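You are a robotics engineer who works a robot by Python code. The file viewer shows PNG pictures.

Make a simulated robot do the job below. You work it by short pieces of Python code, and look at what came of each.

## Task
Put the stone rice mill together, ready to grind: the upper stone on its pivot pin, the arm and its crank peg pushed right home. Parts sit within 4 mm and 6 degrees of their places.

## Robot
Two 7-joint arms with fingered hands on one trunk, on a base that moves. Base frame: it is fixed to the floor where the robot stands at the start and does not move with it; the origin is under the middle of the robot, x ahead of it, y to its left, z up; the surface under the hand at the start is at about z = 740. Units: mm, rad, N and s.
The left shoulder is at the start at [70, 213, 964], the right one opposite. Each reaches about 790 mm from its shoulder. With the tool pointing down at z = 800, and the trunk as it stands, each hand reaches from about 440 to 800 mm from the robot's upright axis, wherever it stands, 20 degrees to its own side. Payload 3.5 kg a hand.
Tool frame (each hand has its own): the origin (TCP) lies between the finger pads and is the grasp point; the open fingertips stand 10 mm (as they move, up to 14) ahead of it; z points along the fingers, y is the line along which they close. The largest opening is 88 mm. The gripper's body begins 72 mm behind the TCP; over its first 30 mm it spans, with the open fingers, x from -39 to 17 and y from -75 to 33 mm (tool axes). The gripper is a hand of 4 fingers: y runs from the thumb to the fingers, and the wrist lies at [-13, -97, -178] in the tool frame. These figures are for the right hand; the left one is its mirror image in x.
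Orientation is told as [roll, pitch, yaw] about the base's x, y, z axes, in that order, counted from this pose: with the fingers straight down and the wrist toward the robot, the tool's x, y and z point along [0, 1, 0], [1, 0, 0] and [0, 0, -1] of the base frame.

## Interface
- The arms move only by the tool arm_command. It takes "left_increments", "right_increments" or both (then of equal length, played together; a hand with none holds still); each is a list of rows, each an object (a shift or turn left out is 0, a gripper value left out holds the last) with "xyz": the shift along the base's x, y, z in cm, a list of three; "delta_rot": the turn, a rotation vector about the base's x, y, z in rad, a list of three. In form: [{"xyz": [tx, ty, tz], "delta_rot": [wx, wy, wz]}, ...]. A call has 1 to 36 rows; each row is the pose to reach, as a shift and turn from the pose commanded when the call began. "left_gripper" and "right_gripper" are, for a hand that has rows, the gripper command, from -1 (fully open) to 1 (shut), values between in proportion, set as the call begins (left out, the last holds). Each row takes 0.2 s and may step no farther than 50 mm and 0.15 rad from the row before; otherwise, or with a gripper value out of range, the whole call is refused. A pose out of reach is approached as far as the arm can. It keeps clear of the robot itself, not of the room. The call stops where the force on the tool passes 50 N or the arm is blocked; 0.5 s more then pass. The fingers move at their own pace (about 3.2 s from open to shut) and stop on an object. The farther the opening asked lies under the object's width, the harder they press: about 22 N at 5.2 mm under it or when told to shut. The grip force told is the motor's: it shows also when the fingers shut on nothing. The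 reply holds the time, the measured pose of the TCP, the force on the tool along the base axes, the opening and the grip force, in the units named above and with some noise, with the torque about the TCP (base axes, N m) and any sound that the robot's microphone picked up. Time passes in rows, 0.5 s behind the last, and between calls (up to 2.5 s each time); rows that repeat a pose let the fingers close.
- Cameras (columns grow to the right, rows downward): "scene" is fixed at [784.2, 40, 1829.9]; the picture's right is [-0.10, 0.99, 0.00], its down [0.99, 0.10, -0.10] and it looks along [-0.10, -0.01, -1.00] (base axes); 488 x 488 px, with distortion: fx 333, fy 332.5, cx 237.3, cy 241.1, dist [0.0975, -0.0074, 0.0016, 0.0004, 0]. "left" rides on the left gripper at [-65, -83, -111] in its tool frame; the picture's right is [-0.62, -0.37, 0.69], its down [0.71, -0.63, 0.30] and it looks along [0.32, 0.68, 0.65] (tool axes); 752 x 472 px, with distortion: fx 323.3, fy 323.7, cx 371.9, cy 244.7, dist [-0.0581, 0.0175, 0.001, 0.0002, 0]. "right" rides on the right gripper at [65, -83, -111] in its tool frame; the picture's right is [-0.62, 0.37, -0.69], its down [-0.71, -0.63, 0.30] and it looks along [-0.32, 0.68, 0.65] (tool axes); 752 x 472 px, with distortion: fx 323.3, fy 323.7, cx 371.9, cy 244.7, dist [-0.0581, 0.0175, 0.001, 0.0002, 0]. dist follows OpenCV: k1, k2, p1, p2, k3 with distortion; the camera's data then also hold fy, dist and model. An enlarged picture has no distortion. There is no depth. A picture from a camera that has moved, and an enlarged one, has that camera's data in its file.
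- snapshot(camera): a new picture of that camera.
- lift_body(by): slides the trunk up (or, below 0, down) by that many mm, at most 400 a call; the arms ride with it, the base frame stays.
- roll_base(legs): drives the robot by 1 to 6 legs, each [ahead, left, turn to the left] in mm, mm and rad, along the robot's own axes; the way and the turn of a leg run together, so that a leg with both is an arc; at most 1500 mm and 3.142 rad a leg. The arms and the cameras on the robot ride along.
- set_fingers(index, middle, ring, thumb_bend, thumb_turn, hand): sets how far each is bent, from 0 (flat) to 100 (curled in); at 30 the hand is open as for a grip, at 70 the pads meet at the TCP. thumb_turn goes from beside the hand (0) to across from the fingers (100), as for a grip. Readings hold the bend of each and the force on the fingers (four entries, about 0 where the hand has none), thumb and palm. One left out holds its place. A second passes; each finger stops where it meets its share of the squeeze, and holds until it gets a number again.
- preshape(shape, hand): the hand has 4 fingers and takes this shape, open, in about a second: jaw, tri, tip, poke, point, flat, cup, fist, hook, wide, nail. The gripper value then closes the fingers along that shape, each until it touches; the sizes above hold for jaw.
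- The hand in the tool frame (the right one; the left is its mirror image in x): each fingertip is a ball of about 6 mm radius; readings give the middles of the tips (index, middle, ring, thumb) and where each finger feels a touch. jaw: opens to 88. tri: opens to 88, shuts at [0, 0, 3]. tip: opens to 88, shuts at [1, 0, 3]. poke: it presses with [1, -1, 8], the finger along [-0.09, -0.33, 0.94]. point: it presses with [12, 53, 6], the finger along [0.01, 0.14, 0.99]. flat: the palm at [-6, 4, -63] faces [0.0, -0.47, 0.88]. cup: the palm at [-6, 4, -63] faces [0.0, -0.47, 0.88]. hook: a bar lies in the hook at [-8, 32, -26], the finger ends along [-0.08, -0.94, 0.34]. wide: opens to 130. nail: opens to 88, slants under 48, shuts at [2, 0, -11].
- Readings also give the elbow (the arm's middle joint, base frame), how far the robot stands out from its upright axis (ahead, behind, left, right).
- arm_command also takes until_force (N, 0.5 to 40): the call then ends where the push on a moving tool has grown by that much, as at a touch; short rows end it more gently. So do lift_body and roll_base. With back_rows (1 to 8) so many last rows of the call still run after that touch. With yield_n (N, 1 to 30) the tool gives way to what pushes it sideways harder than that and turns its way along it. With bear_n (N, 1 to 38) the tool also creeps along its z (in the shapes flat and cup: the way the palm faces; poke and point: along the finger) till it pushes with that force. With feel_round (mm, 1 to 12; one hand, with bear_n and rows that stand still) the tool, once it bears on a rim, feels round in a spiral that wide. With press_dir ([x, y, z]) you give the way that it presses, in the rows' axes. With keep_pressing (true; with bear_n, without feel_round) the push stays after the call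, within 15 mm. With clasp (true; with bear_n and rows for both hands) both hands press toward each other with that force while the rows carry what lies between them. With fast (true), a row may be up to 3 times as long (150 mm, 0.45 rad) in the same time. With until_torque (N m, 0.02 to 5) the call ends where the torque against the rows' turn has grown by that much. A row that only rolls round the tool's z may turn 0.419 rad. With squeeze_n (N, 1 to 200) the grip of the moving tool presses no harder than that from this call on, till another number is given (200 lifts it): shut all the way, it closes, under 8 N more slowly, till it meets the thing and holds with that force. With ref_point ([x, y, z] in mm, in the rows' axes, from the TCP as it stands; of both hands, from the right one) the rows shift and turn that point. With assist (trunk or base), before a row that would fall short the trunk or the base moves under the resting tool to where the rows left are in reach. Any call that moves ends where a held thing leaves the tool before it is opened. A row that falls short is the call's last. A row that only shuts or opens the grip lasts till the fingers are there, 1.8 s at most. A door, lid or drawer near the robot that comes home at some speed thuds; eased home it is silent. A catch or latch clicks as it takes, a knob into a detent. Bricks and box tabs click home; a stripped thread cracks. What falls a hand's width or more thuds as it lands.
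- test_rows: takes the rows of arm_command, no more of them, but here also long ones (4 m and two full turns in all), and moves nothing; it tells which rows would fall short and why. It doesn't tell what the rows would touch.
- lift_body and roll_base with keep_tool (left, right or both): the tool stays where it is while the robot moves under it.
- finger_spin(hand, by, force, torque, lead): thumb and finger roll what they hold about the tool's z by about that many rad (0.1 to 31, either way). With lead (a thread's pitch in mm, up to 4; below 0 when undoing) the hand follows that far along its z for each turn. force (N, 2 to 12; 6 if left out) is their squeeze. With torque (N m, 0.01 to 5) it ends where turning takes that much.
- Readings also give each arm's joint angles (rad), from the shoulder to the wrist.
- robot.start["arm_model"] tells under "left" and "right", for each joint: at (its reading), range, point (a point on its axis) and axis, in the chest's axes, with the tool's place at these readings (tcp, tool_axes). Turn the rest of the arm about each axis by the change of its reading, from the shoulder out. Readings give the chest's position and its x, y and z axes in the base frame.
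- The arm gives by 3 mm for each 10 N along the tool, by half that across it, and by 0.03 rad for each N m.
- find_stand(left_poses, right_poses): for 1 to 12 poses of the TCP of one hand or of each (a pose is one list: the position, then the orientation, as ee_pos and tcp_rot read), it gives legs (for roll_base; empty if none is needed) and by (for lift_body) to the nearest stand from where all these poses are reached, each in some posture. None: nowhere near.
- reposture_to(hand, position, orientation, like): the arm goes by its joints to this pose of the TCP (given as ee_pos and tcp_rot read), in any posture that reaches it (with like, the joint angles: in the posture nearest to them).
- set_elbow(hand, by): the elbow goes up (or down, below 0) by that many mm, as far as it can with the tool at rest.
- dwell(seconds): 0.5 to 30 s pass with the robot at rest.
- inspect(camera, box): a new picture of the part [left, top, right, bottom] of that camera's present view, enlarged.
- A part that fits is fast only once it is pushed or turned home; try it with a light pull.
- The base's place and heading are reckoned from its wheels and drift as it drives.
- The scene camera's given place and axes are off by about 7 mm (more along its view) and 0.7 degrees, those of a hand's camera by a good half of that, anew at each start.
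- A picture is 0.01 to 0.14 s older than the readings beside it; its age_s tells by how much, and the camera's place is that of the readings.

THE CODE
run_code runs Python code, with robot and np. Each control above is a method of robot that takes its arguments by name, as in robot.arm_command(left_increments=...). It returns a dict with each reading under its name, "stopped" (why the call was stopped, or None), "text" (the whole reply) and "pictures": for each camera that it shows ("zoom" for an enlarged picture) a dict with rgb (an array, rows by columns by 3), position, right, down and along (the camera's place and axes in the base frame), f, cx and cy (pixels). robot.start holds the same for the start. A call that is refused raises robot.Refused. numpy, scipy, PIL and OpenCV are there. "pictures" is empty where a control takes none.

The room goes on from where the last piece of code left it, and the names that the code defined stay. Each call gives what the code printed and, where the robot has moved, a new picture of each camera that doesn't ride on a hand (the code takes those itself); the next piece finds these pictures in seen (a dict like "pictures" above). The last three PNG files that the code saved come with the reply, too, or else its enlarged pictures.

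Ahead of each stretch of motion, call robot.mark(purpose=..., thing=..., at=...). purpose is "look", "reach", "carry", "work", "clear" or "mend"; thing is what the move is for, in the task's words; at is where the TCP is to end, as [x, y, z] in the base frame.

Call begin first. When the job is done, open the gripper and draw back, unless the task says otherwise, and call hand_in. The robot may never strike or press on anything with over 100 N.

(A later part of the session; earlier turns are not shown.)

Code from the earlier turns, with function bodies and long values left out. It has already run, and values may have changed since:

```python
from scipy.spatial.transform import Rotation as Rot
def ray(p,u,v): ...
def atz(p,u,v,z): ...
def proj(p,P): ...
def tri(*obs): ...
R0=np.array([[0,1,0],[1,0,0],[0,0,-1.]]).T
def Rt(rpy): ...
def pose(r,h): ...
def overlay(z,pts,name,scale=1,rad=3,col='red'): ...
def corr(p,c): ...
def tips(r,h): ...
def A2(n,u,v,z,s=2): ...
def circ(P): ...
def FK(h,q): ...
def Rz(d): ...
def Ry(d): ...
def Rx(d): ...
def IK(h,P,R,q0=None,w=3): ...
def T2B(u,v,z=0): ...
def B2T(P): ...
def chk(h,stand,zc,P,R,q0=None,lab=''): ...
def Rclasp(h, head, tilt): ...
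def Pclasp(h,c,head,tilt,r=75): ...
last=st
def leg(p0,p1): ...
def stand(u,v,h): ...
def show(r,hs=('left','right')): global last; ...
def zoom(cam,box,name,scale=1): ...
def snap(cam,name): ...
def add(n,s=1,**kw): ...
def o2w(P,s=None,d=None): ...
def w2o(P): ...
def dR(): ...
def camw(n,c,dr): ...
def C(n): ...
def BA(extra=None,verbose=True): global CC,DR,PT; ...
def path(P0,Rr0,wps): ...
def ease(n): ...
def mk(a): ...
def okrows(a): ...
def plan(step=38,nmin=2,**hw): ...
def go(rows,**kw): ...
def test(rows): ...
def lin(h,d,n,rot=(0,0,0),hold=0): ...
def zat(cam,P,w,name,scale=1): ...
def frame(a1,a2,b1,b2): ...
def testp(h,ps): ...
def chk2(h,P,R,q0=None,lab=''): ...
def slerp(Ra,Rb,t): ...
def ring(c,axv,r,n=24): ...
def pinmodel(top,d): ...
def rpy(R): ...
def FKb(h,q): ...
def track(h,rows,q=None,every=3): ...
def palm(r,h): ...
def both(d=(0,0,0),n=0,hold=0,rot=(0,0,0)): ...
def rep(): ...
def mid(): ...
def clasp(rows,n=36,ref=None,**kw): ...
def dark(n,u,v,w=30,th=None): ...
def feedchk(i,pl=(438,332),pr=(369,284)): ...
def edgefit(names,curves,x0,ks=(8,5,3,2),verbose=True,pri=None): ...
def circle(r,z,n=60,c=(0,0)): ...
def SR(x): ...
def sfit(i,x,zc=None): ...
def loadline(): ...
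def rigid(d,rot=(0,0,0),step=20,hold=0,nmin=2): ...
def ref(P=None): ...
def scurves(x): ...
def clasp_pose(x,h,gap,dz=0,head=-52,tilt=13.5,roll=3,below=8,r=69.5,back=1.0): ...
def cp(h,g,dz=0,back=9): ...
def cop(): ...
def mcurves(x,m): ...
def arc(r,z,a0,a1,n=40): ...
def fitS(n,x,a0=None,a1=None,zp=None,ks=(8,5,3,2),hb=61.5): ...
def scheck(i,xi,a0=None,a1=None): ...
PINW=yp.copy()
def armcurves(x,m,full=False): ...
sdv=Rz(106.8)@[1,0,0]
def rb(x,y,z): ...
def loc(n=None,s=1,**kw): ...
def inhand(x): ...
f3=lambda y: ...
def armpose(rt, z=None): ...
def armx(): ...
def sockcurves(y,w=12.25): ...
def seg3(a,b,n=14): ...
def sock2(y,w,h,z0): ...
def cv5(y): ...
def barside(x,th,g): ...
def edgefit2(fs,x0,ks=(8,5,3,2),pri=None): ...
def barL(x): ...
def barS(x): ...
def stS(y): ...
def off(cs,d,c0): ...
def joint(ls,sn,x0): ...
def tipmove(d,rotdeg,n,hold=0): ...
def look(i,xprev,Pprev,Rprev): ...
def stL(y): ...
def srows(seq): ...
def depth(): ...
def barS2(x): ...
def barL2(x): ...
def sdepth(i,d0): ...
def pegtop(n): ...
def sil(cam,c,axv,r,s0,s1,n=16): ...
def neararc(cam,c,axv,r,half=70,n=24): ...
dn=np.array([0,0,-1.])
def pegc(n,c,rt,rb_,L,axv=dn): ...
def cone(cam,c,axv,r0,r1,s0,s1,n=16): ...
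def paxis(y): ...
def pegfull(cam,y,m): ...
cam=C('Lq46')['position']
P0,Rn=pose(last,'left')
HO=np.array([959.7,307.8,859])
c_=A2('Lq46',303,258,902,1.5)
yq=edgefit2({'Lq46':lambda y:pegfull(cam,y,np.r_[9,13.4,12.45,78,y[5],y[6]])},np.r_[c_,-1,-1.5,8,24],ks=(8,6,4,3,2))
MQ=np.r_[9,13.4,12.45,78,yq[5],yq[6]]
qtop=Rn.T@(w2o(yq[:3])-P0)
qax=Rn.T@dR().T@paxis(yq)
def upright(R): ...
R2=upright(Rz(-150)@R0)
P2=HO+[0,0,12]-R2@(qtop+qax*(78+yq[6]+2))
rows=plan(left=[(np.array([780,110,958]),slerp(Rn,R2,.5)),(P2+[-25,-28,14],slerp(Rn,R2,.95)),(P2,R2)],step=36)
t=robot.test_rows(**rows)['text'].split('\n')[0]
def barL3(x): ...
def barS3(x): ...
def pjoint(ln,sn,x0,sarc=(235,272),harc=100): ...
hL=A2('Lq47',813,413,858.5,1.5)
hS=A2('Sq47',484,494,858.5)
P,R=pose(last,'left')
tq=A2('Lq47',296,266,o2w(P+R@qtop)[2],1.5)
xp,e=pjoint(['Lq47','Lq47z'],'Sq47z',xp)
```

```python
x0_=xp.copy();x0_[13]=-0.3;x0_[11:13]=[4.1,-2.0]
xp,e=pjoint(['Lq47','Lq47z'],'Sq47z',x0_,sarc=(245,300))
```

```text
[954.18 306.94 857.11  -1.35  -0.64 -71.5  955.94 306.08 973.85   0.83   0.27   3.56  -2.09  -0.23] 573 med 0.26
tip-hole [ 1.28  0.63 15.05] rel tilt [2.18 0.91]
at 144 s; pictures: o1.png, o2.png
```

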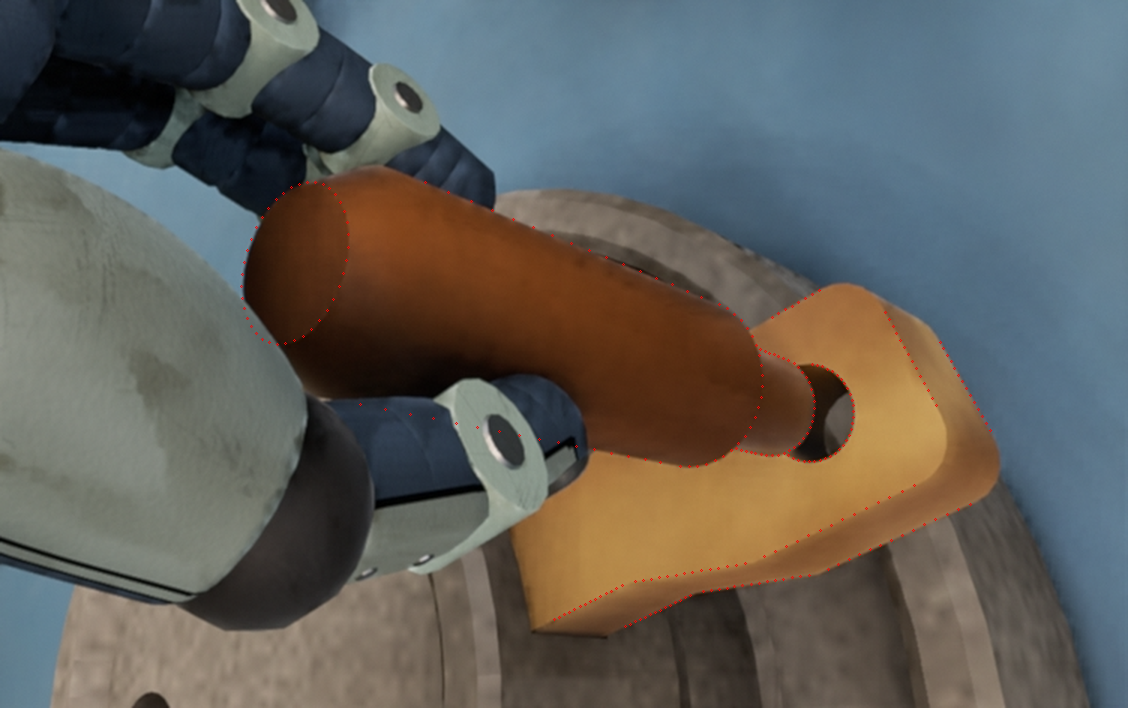

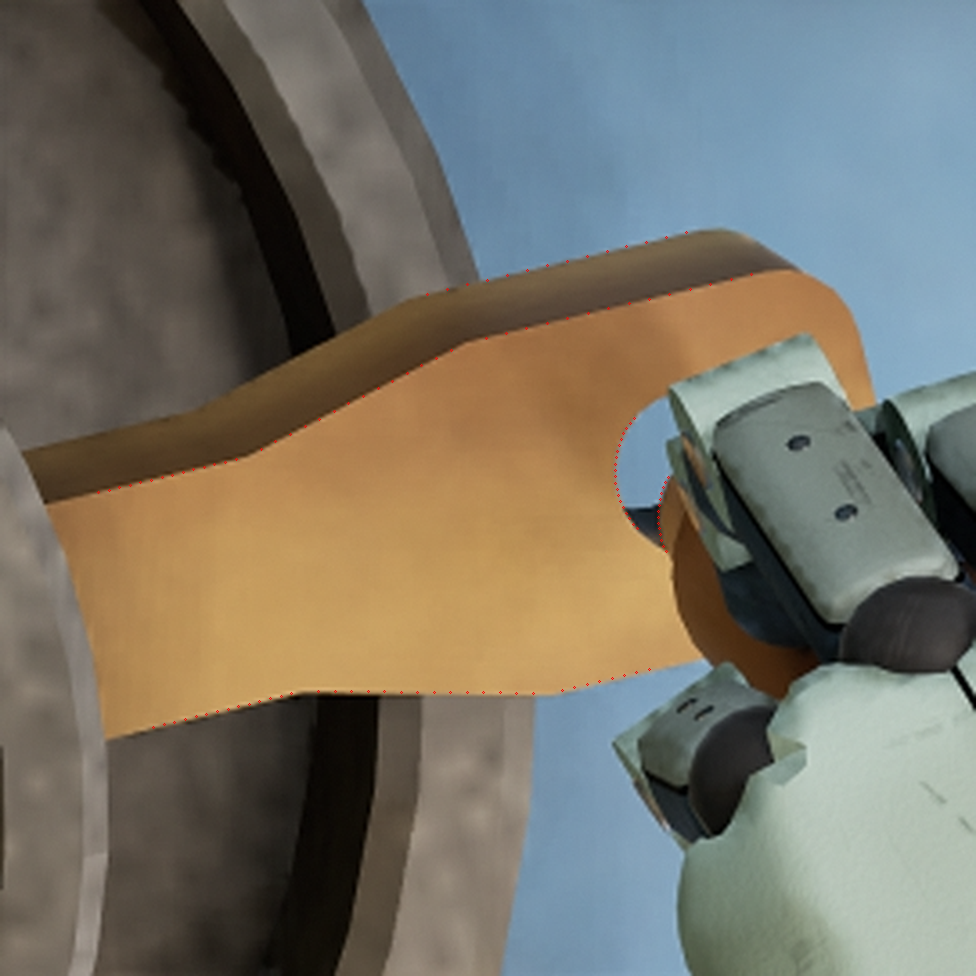

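```python
def pegmove(d,rotdeg,n,lead=1.0):
    P,R=pose(last,'left');arm_=R@(qtop+qax*101.7);rv_=np.radians(rotdeg);a=[]
    for s in np.arange(1,n+1)/n:
        s2=min(1,s*lead);a.append(np.r_[np.array(d)*[s2,s2,s]+arm_-Rot.from_rotvec(s2*rv_).as_matrix()@arm_,s2*rv_])
    return {'left_increments':mk(a)}
def plook(i,xprev,nprev,sarc=None,harc=100):
    zat('left',o2w(HO)+[0,0,45],300,'Lq%d'%i);zat('left',o2w(HO),140,'Lq%dz'%i);zat('scene',o2w(HO)-sdv*22,36,'Sq%dz'%i)
    a,b=C(nprev),C('Lq%d'%i);Ma=np.c_[a['right'],a['down'],a['along']];Mb=np.c_[b['right'],b['down'],b['along']];Rd=Mb@Ma.T
    x=xprev.copy();x[6:9]=Rd@(xprev[6:9]-a['position'])+b['position'];ax_=Rd@paxis(xprev[6:11]);x[9:11]=np.degrees(np.cross(dn,ax_))[:2]
    return pjoint(['Lq%dz'%i,'Lq%d'%i],'Sq%dz'%i,x,sarc,harc)
rows=pegmove([-1.28,-0.63,-12.5],[-1.8,-0.8,0],3,1.5);t=robot.test_rows(**rows)['text'];assert t.startswith('every')
go(rows)
xp,e=plook(48,xp,'Lq47',None,70)
```

```text
t 145.2 stopped: None base [585.1, 565.4, -1.919] chest [584.0, 565.8, 1241.5]
  left [958.5, 308.4, 938.8] [0.025, -0.038, -2.621] F [0.3, -0.4, -0.2] T [0.03, -0.05, -0.03] w 19.3 g 8.3 ff [4.6, 2.9, 0.1, 0.0, 7.2, 0.0] q [1.204, 2.498, 1.229, 2.15, 0.586, -0.555, -2.599]
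   left_touch [[-6.0, 12.6, 2.6], [4.9, 10.9, 3.4], None, [0.3, -11.6, 3.4]]
   left joints allow a turn about the tool's z of [0.524, -1.222]
   stops so far 1
  > stops so far: 1
[954.18 306.77 858.89  -1.37  -0.55 -71.44 952.95 308.79 962.89  -1.1   -0.86   3.29  -2.43  -0.34] 560 med 0.25
tip-hole [0.31 0.07 2.33] rel tilt [ 0.28 -0.31]
at 145 s; pictures: scene, Sq48z.png, o1.png, o2.png
```

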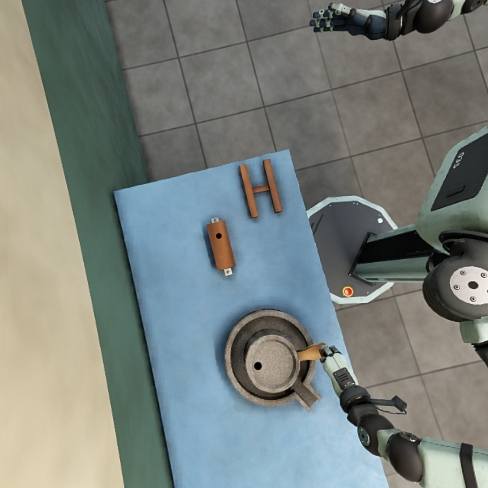

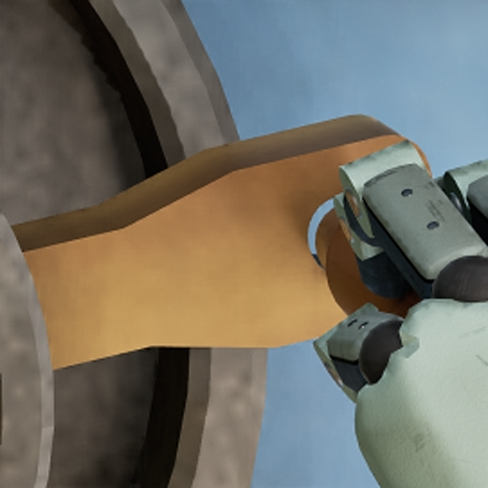

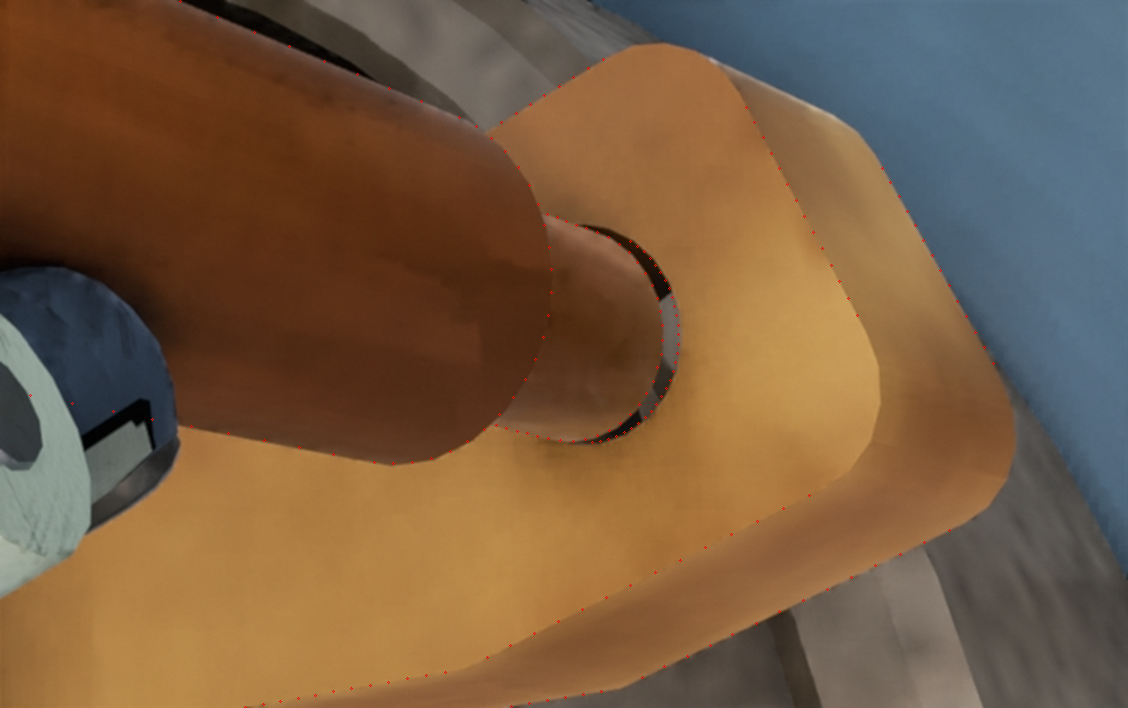

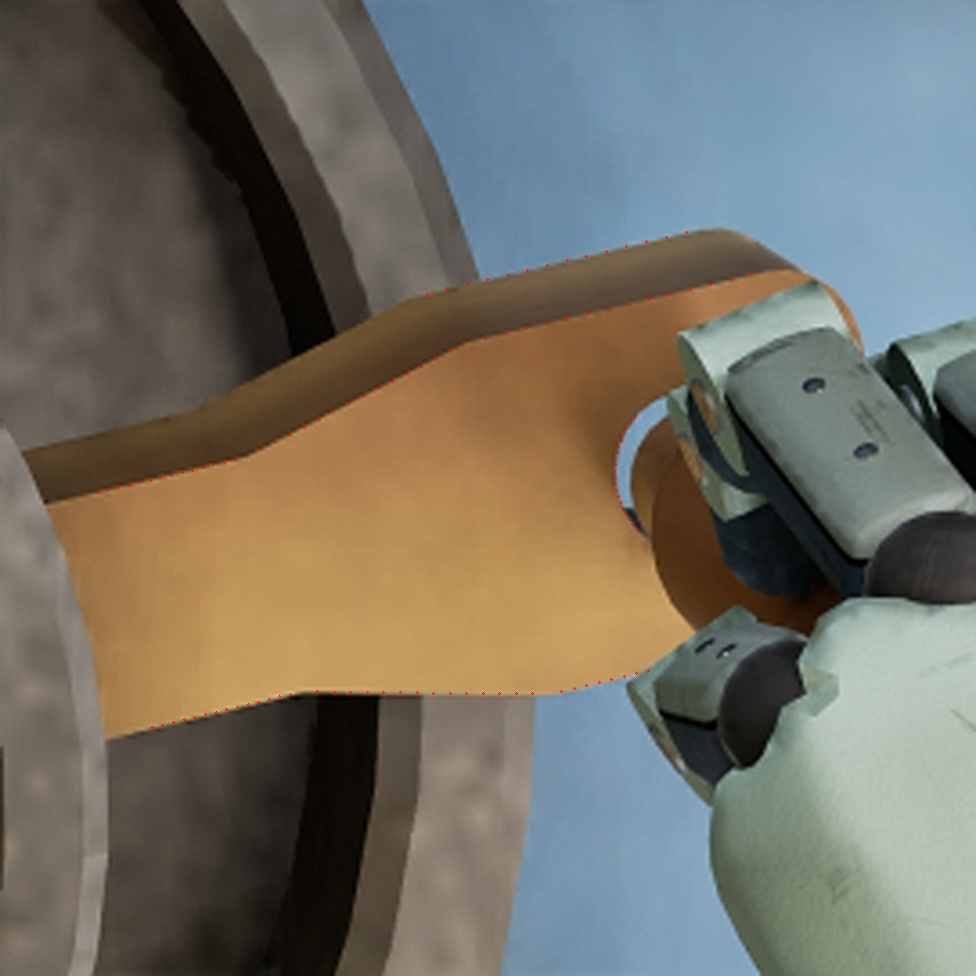

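```python
xp,e=pjoint(['Lq48z','Lq48'],'Sq48z',xp,(215,300),70)
Pq0=np.array(last['left_ee_pos']);hax=paxis(xp[:6])
rows={'left_increments':mk([np.r_[hax*d-[e[0],e[1],0],0,0,0] for d in [1,2.5,4,6,9,13,17,21,24,26,27.5]])}
t=robot.test_rows(**rows)['text'];assert t.startswith('every')
robot.mark(purpose='work',thing='crank peg',at=(Pq0-[0,0,27]).tolist())
r=go(rows,until_force=2.5);print(np.array(r['left_ee_pos'])-Pq0)
zat('left',o2w(HO)+[0,0,30],300,'Lq49',1.5);zat('scene',o2w(HO)-sdv*22,50,'Sq49',1.5);
```

```text
[954.07 306.5  858.28  -1.3   -0.59 -71.41 953.15 309.17 963.27  -1.21  -0.78   3.47  -1.96  -0.33] 574 med 0.25
tip-hole [0.46 0.52 3.32] rel tilt [ 0.08 -0.19]
t 147.9 stopped: None base [585.1, 565.4, -1.919] chest [584.0, 566.5, 1243.5]
  left [957.4, 307.8, 911.8] [0.026, -0.038, -2.621] F [-0.2, 0.0, 0.3] T [0.05, 0.0, 0.01] w 19.3 g 7.7 ff [4.6, 2.9, 0.0, 0.0, 7.3, 0.0] q [1.086, 2.382, 1.1, 2.108, 0.333, -0.527, -2.581]
   left_touch [[-6.3, 11.7, 3.4], [5.2, 11.0, 2.4], None, [-0.5, -13.2, 3.1]]
   left joints allow a turn about the tool's z of [0.698, -1.396]
   stops so far 1
  > stops so far: 1
[ -1.1  -0.6 -27. ]
at 148 s; pictures: scene, o2.png, Lq49.png, Sq49.png
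```

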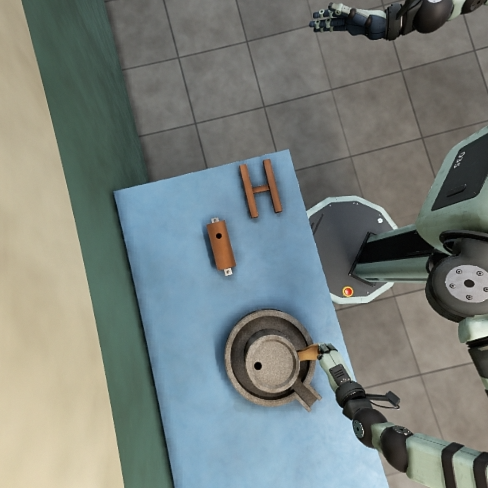

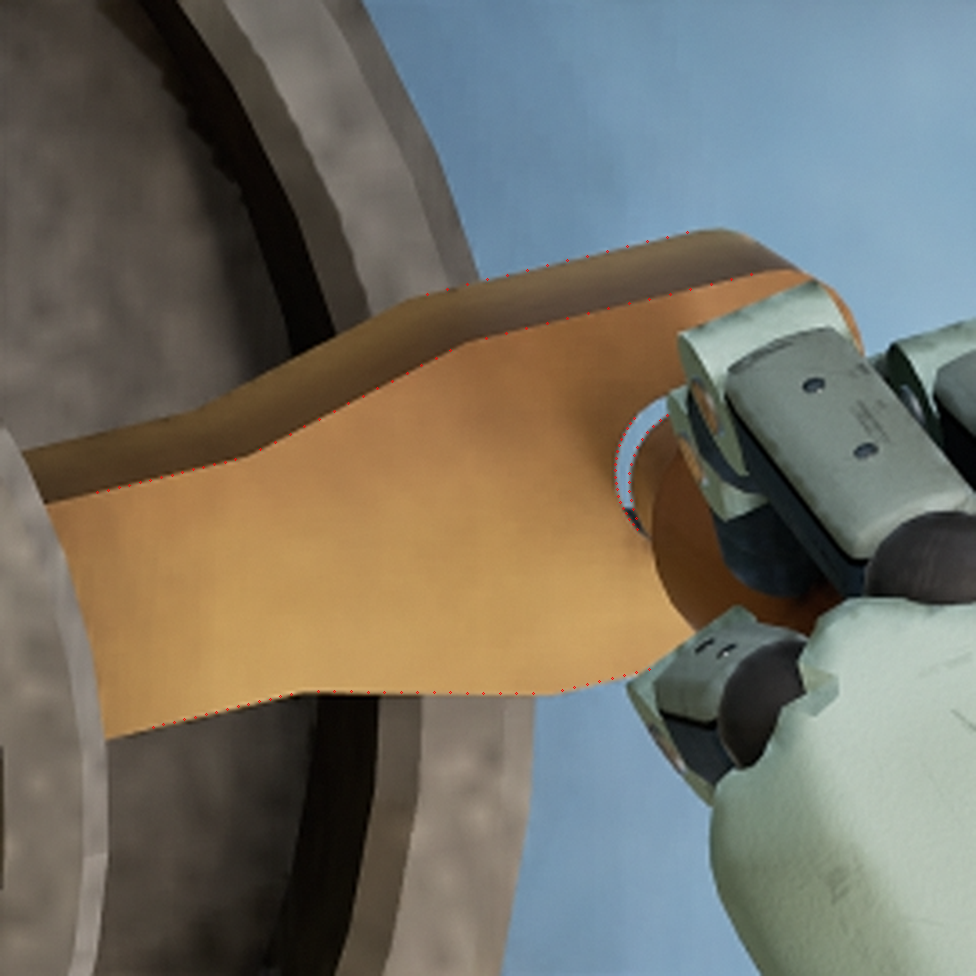

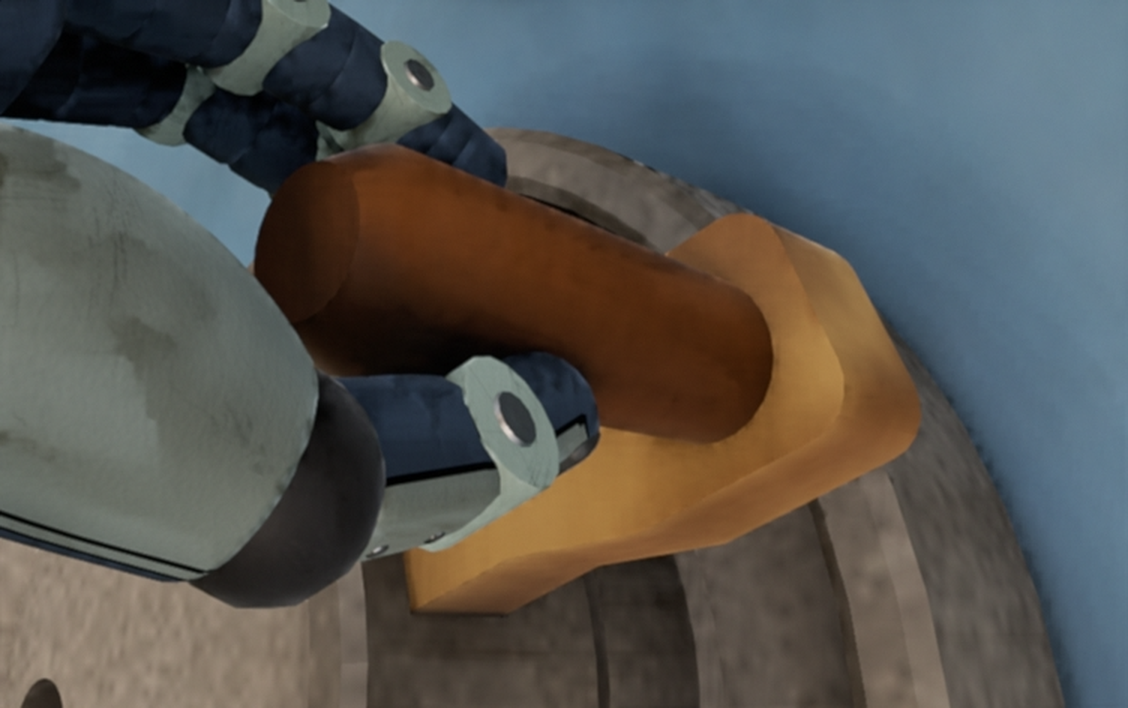

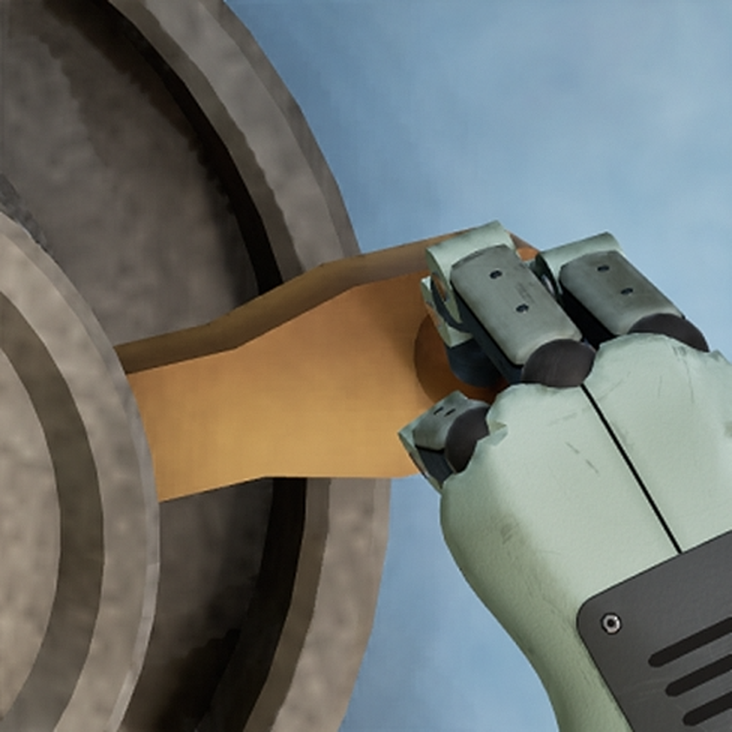

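```python
r=go({'left_increments':mk([np.r_[hax*d,0,0,0] for d in [0.5,1.5,3,4.5,6,7.5,9]])},until_force=10,squeeze_n=18,left_gripper=1.0)
print(np.array(r['left_ee_pos'])-Pq0,r['left_fingertips'])
zat('left',o2w(HO)+[0,0,30],300,'Lq50');cam=C('Lq50')['position']
fl=lambda x:barL3(x[:6])+pegfull(cam,x[6:11],MQ)[:4]
x0_=np.r_[xp[:6],xp[:3]-hax*78,xp[3:5]]
xq=edgefit2({'Lq50':fl},x0_,ks=(12,8,5,3,2))
print('shoulder - hole',xq[6:9]+paxis(xq[6:11])*78-xq[:3])
overlay(C('Lq50'),np.vstack(fl(xq)),'o1',1.5,1.0);
```

```text
t 149.6 stopped: stopped in row 6 (left hand): the force on the tool changed by as much as was asked; the commanded pose now lies on the row's line, as far along as the tool got base [585.1, 565.4, -1.919] chest [583.6, 566.9, 1243.4]
  left [958.9, 309.1, 911.3] [0.026, -0.038, -2.621] F [0.1, 0.2, 4.4] T [0.02, 0.02, 0.0] w 17.8 g 18.2 ff [10.0, 7.6, 0.0, 0.0, 18.6, 0.0] q [1.086, 2.377, 1.096, 2.103, 0.332, -0.529, -2.581]
   left_touch [[-6.3, 11.9, 3.0], [6.8, 10.2, 2.5], None, [-0.8, -13.3, 2.1]]
   left joints allow a turn about the tool's z of [0.698, -1.396]
   stops so far 1
   stopped in row 6 (left hand) the force on the tool changed by as much as was asked; the commanded pose now lies on the row's line, as far along as the tool got
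  > stopped in row 6 (left hand): the force on the tool changed by as much as was asked; the commanded pose now lies on the row's line, as far along as the tool got
[  0.4   0.7 -27.5] [[-8.0, 15.5, 2.3], [10.0, 13.3, 2.4], [21.6, -4.0, -55.0], [-1.0, -17.1, 1.6]]
[953.7  306.33 857.74  -1.47  -0.61 -71.57 951.97 307.27 934.48  -1.29  -0.77] 205 med 0.23
shoulder - hole [-0.685 -0.818 -1.234]
at 150 s; pictures: scene, Lq50.png, o1.png
```

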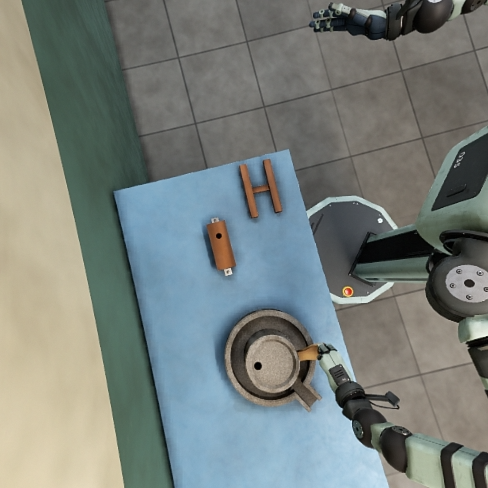

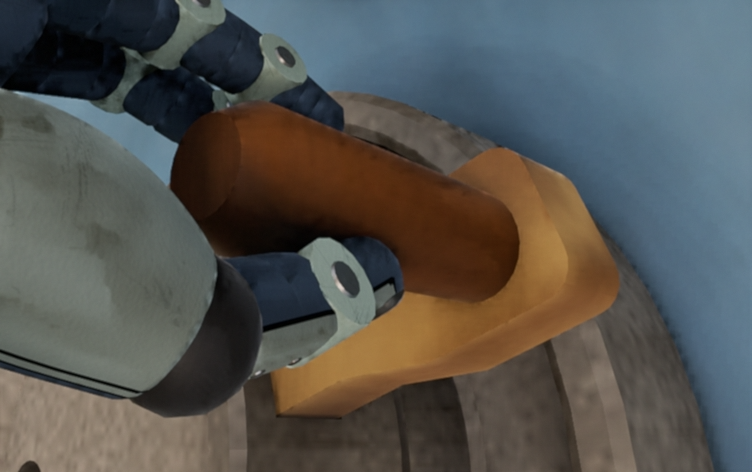

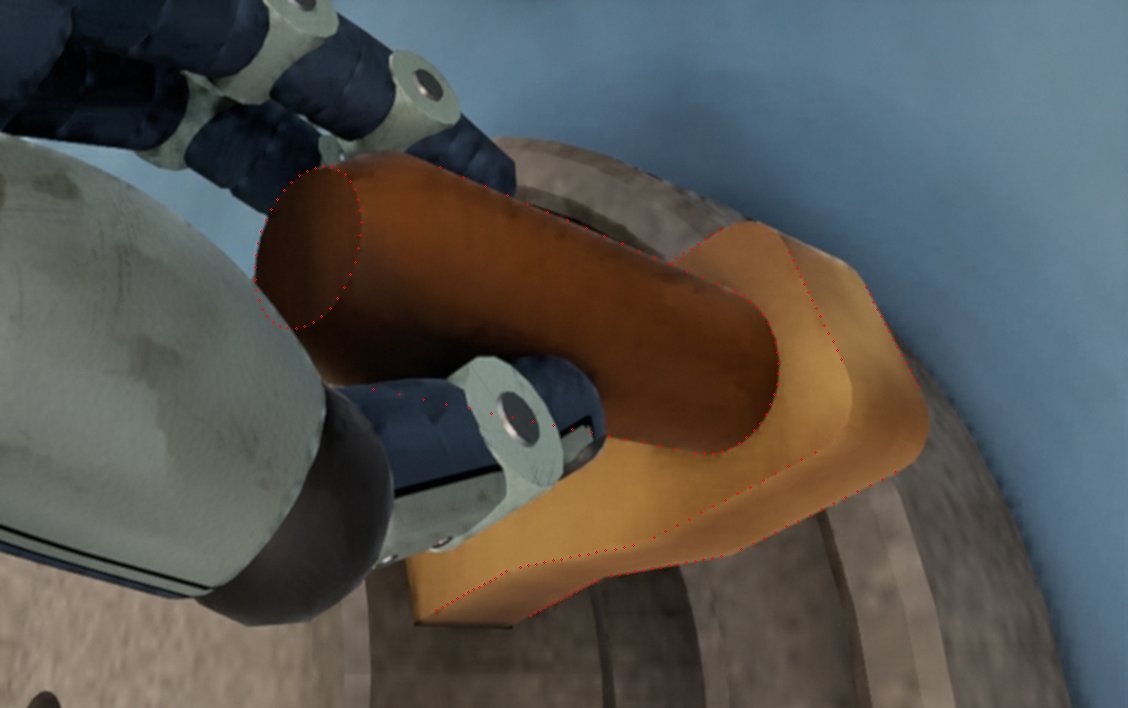

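```python
r=go({'left_increments':mk([np.r_[-hax*d,0,0,0] for d in [2.5,5,5,5]])},until_force=8)
print(np.array(r['left_ee_pos'])-Pq0)
zat('left',o2w(HO)+[0,0,30],300,'Lq51');cam=C('Lq51')['position']
xq2=edgefit2({'Lq51':fl},xq+np.r_[np.zeros(8),3,0,0],ks=(10,7,5,3,2))
print('shoulder - hole',xq2[6:9]+paxis(xq2[6:11])*78-xq2[:3])
overlay(C('Lq51'),np.vstack(fl(xq2)),'o1',1.5,1.0);
```

```text
t 150.5 stopped: None base [585.1, 565.4, -1.919] chest [583.9, 566.5, 1243.5]
  left [958.7, 307.5, 914.0] [0.026, -0.038, -2.619] F [0.7, -0.1, 0.5] T [-0.01, 0.0, 0.01] w 17.1 g 17.7 ff [9.6, 8.0, 0.0, 0.1, 17.9, 0.0] q [1.077, 2.388, 1.11, 2.112, 0.335, -0.532, -2.578]
   left_mean force [0.04, 0.22, -0.05]
   left_touch [[-7.2, 12.1, 2.6], [6.7, 9.3, 3.4], None, [0.1, -13.8, 2.2]]
   right_mean force [0.1, 0.19, 0.07]
   left joints allow a turn about the tool's z of [0.698, -1.396]
   stops so far 1
  > stops so far: 1
[  0.2  -0.9 -24.8]
[954.41 306.03 859.59  -1.33  -0.52 -71.45 952.32 307.14 939.46  -1.37  -1.19] 210 med 0.25
shoulder - hole [-0.473 -0.746  1.91 ]
at 151 s; pictures: scene, Lq51.png, o1.png
```

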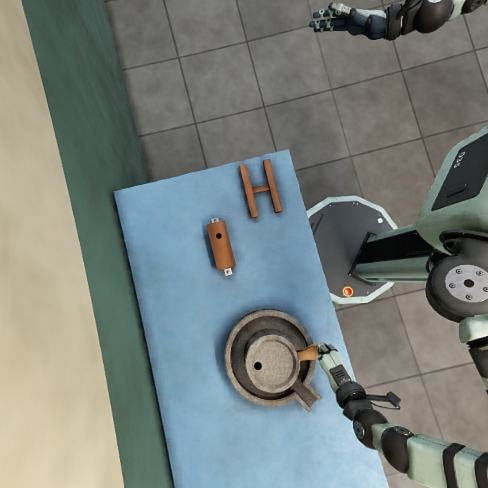

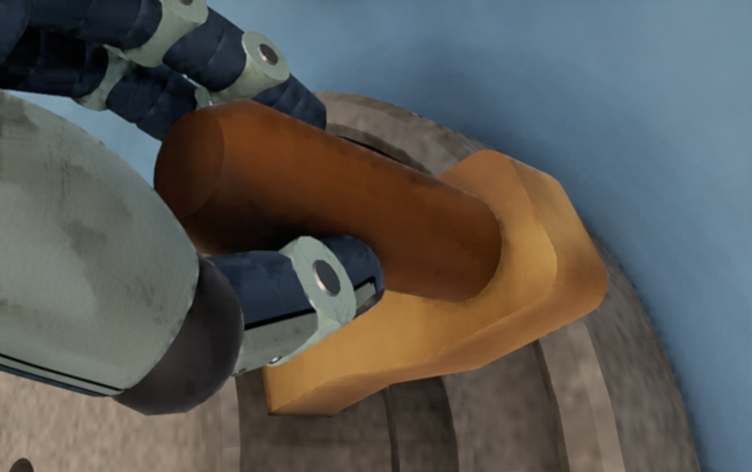

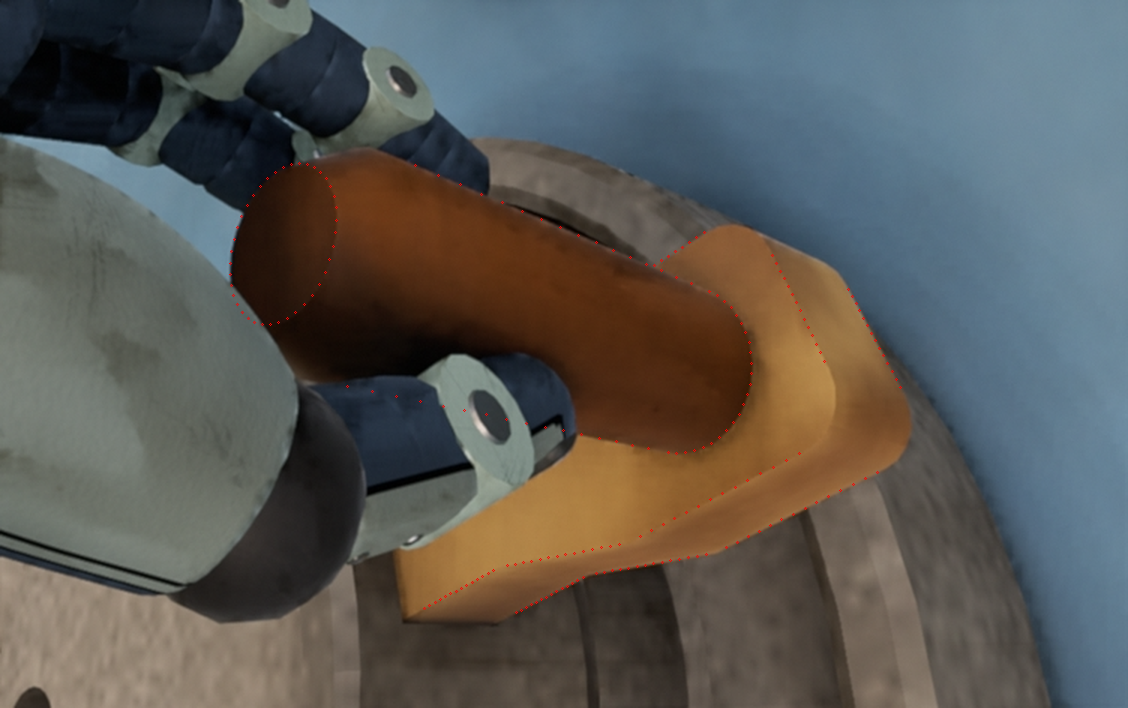

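```python
inw=-dR().T@sdv
r=go({'left_increments':mk([np.r_[hax*d+inw*min(1,d/3)*1.0,0,0,0] for d in [1.5,3,5,7,9,11,13]])},until_force=14)
print(np.array(r['left_ee_pos'])-Pq0)
robot.mark(purpose='clear',thing='crank peg',at=[800,90,1010])
r=go({'left_increments':mk([np.r_[-hax*d,0,0,0] for d in [1.5,1.5,1.5,1.5]])},left_gripper=-0.3)
print(r['left_fingertips'])
P0,Rn=pose(last,'left');Re=Rz(-110)@R0
if r['left_gripper_width']>45:
  for Pe in [np.array([700,130,1010]),np.array([740,90,1000])]:
    rows=plan(left=[(P0+[0,0,28],Rn),(P0+[-6,-6,58],Rn),((P0+Pe)/2*[1,1,0]+[15,-25,990],slerp(Rn,Re,.4)),(Pe,Re)],step=36)
    t=robot.test_rows(**rows)['text'].split('\n')[0];print(t)
    if t.startswith('every'):
        robot.mark(purpose='clear',thing='crank peg',at=Pe.tolist())
        go(rows,left_gripper=-1.0);break
zoom('scene',[215,290,350,425],'Sfin',2);
```

```text
t 152.5 stopped: stopped in row 7 (left hand): the force on the tool changed by as much as was asked; the commanded pose now lies on the row's line, as far along as the tool got base [585.1, 565.4, -1.919] chest [583.5, 567.1, 1243.6]
  left [957.0, 307.5, 909.0] [0.026, -0.038, -2.619] F [0.6, 1.3, 3.8] T [0.06, -0.01, 0.03] w 18.1 g 17.6 ff [10.4, 10.8, 0.0, 0.0, 18.9, 0.0] q [1.084, 2.374, 1.098, 2.105, 0.326, -0.525, -2.578]
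   left_touch [[-4.7, 10.6, 3.3], [4.9, 11.4, 3.0], None, [0.4, -13.9, 1.9]]
   left joints allow a turn about the tool's z of [0.698, -1.396]
   stops so far 1
   stopped in row 7 (left hand) the force on the tool changed by as much as was asked; the commanded pose now lies on the row's line, as far along as the tool got
  > stopped in row 7 (left hand): the force on the tool changed by as much as was asked; the commanded pose now lies on the row's line, as far along as the tool got
[ -1.5  -0.9 -29.8]
t 154.6 stopped: None base [585.1, 565.4, -1.919] chest [584.5, 566.3, 1242.9]
  left [958.4, 307.6, 908.6] [0.026, -0.038, -2.621] F [-0.4, -0.8, -0.2] T [0.01, -0.02, -0.01] w 56.1 g 0.0 ff [0.0, 0.1, 0.1, 0.0, 0.0, 0.0] q [1.084, 2.374, 1.094, 2.101, 0.326, -0.529, -2.581]
   left_mean force [0.12, 0.04, 0.2]
   right_mean force [0.1, -0.03, 0.04]
   left joints allow a turn about the tool's z of [0.698, -1.396]
   stops so far 1
  > stops so far: 1
[[-7.4, 35.4, 3.3], [7.1, 34.2, 3.0], [20.8, -5.2, -46.3], [-0.3, -35.1, 2.0]]
left hand would fall short: row 9, 10, 11, 12, 13, 14 (row 9: joint 4 at its end (1 is at the shoulder); short by 12.0 mm and 0.035 rad; the last pose is in reach with the trunk moved by -200.0 mm; with assist the robot looks for a place from which the rows are in reach)
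every row is in reach
t 158.0 stopped: None base [585.1, 565.4, -1.919] chest [583.7, 563.4, 1244.8]
  left [739.4, 89.1, 1000.6] [-0.006, -0.005, -1.921] F [-0.4, 0.2, 0.3] T [0.02, 0.01, -0.01] w 87.8 g 0.1 ff [0.0, 0.0, 0.0, 0.0, 0.1, 0.1] q [1.11, 1.489, 2.066, 2.414, 1.185, 0.496, -0.764]
   left joints allow a turn about the tool's z of [1.92, -0.175]
   stops so far 1
  > stops so far: 1
at 158 s; pictures: scene, Sfin.png
```

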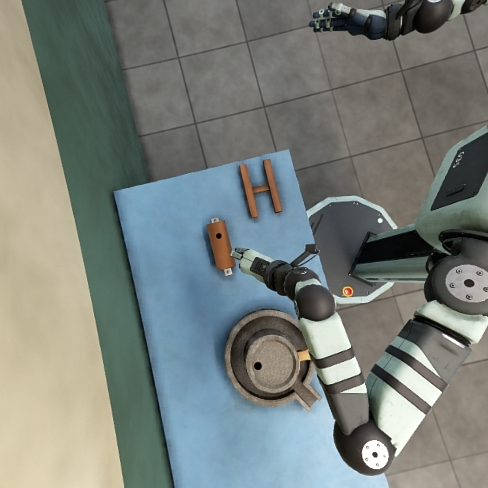

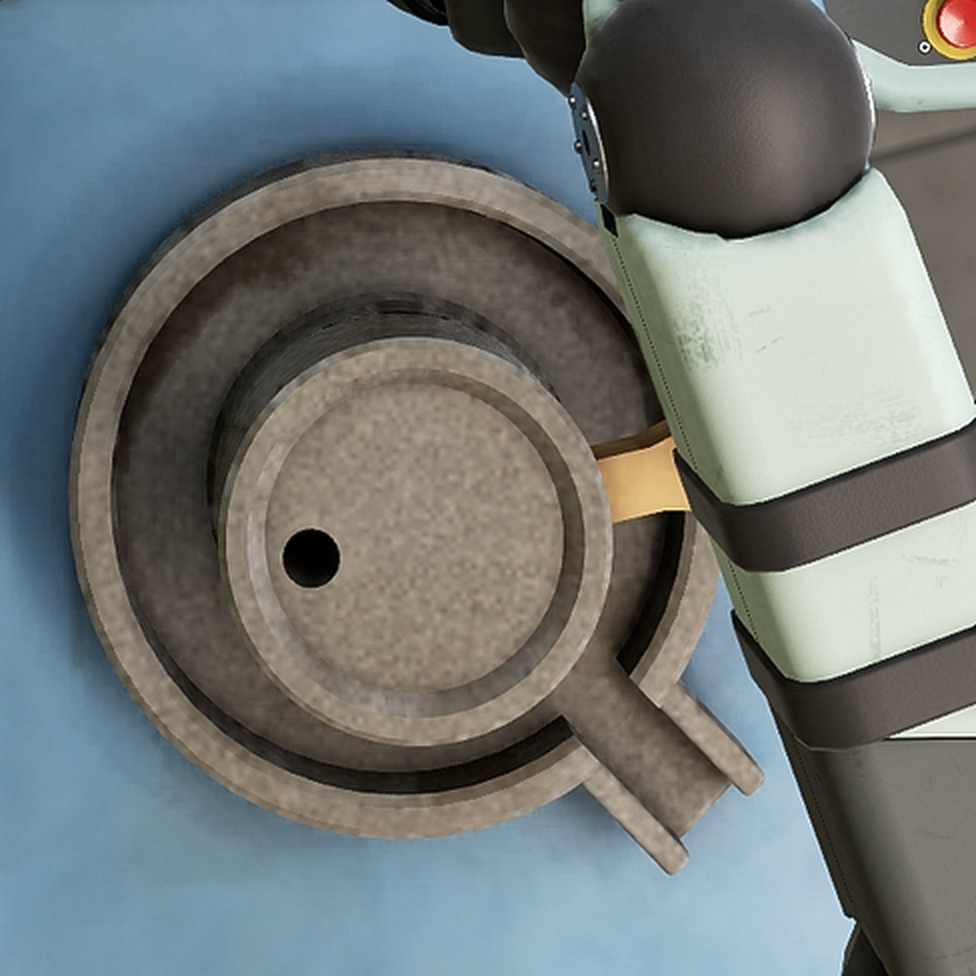

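```python
y,xs_=sdepth(52,39.3)
print('stone offset from pin axis',(xs_[:2]+(xs_[:2]-C('S0')['position'][:2])*(xs_[2]-873.2)/(C('S0')['position'][2]-xs_[2])-PINW[:2]))
snap('left','Lfin');print(proj(C('Lfin'),[959,303,900]))
zoom('scene',[220,150,302,232],'Sbat',1.5)
```

```text
[999.8  168.86 876.7   -0.03  -0.38 106.95] 355 med 0.01
[38.96  2.06  1.53] 56 med 0.08
depth by picture [38.955  2.064  1.527]
stone offset from pin axis [ 0.905 -1.096]
[[ 7682.157 26023.833]]
at 158 s; pictures: o2.png, Lfin.png, Sbat.png
```

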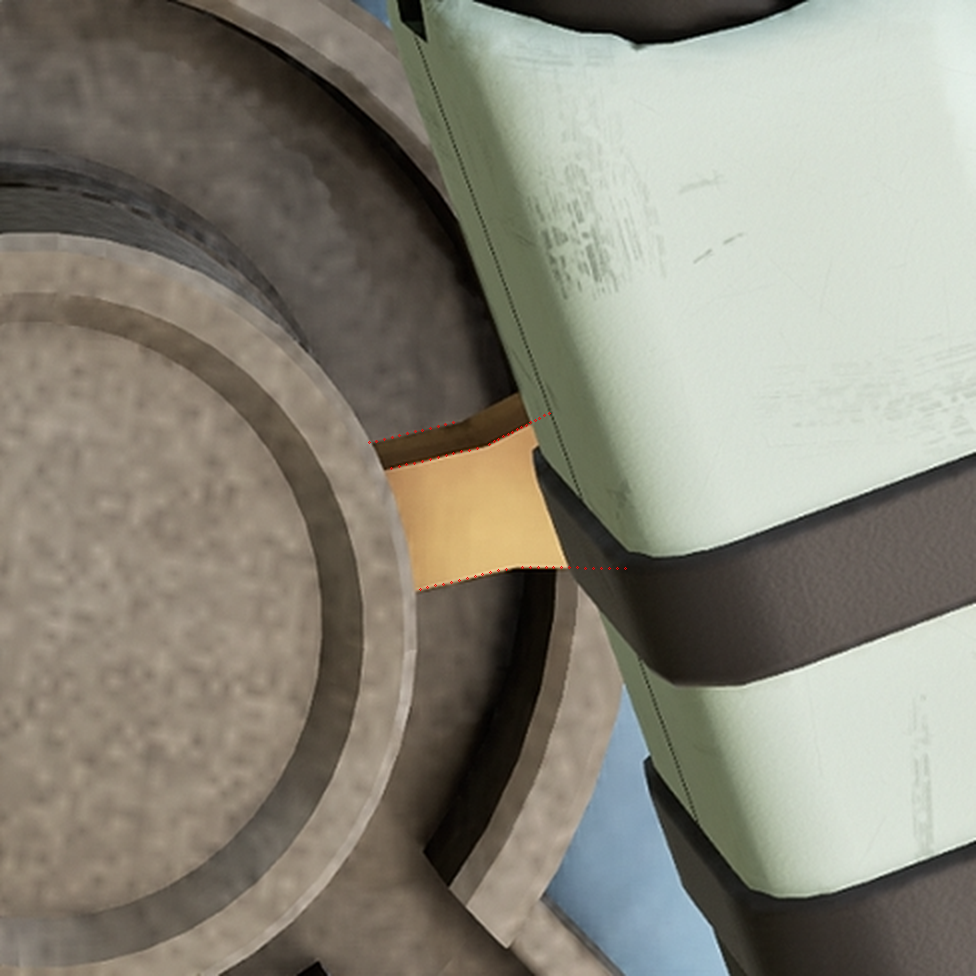

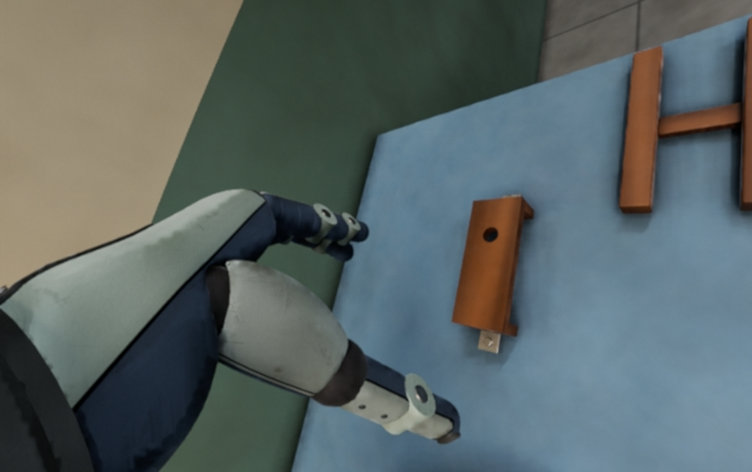

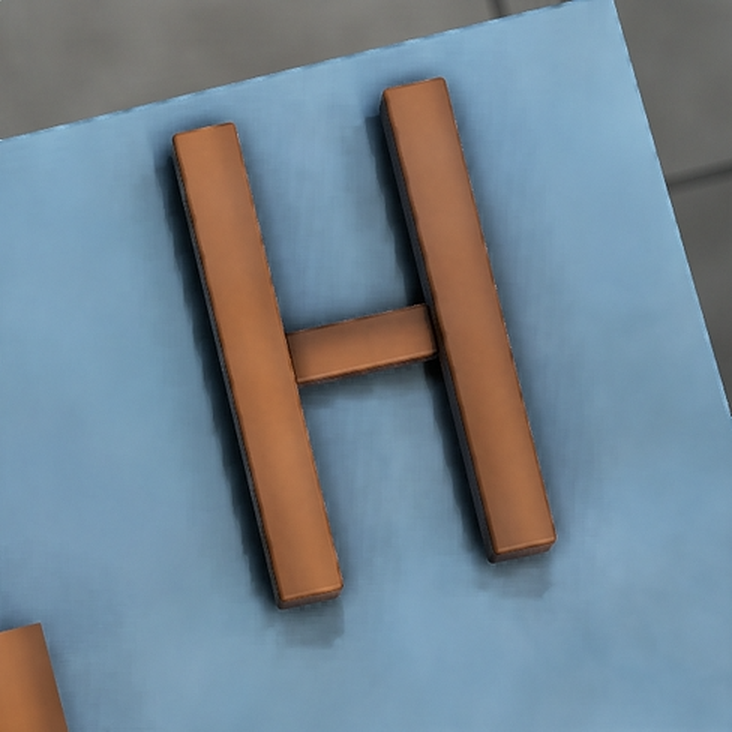

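```python
robot.mark(purpose='clear',thing='stone rice mill',at=[672,277,1000])
d_=Rz(-np.degrees(last['robot x, y, heading'][2]))@T2B(0,200)
r=robot.roll_base(legs=[[float(d_[0]),float(d_[1]),0]]);show(r)
zoom('scene',[215,290,350,425],'Sfin',2)
zat('scene',[959,290,880],50,'Sfz')
cam=C('Sfz')['position']
def bx(y): return np.r_[xs_[:3]+Rz(xs_[5])@[75+105-y[0],y[1],-13.9-2],-1.35,-0.5,xs_[5]+180+y[2]]
def ff(y):
    x=bx(y);a_=paxis(np.r_[0,0,0,y[3:5]]);sh=x[:3]+[y[5],y[6],0]
    return barS3(x)[:7]+[neararc(cam,sh,a_,12.45,80),ring(sh-a_*78,a_,9,40)]
yf=edgefit2({'Sfz':ff},[39.3,1.8,1.4,-1.3,-.6,0,0],ks=(8,5,3,2))
overlay(C('Sfz'),np.vstack(ff(yf)),'o2',2,1.0);
```

```text
t 160.2 stopped: None base [513.4, 758.1, -1.917] chest [513.6, 752.9, 1245.0]
  left [670.0, 277.1, 1001.5] [-0.006, -0.005, -1.919] F [0.6, 0.2, 0.0] T [-0.02, -0.01, 0.01] w 87.8 g 0.1 ff [0.0, 0.0, 0.0, 0.0, 0.0, 0.0] q [1.11, 1.489, 2.065, 2.414, 1.183, 0.496, -0.766]
  right [165.6, 393.1, 1101.6] [1.421, 0.316, -2.427] F [-0.1, -0.6, 0.0] T [0.01, -0.03, -0.01] w 80.8 g 0.0 ff [0.0, 0.0, 0.1, 0.0, 0.0, 0.1] q [1.196, 1.593, 1.508, 2.398, -0.098, 0.356, -0.058]
   stops so far 1
  > stops so far: 1
[38.67  1.59  1.21 -1.37 -0.74 -0.09 -0.13] 156 med 0.22
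at 160 s; pictures: scene, Sfin.png, Sfz.png, o2.png
```

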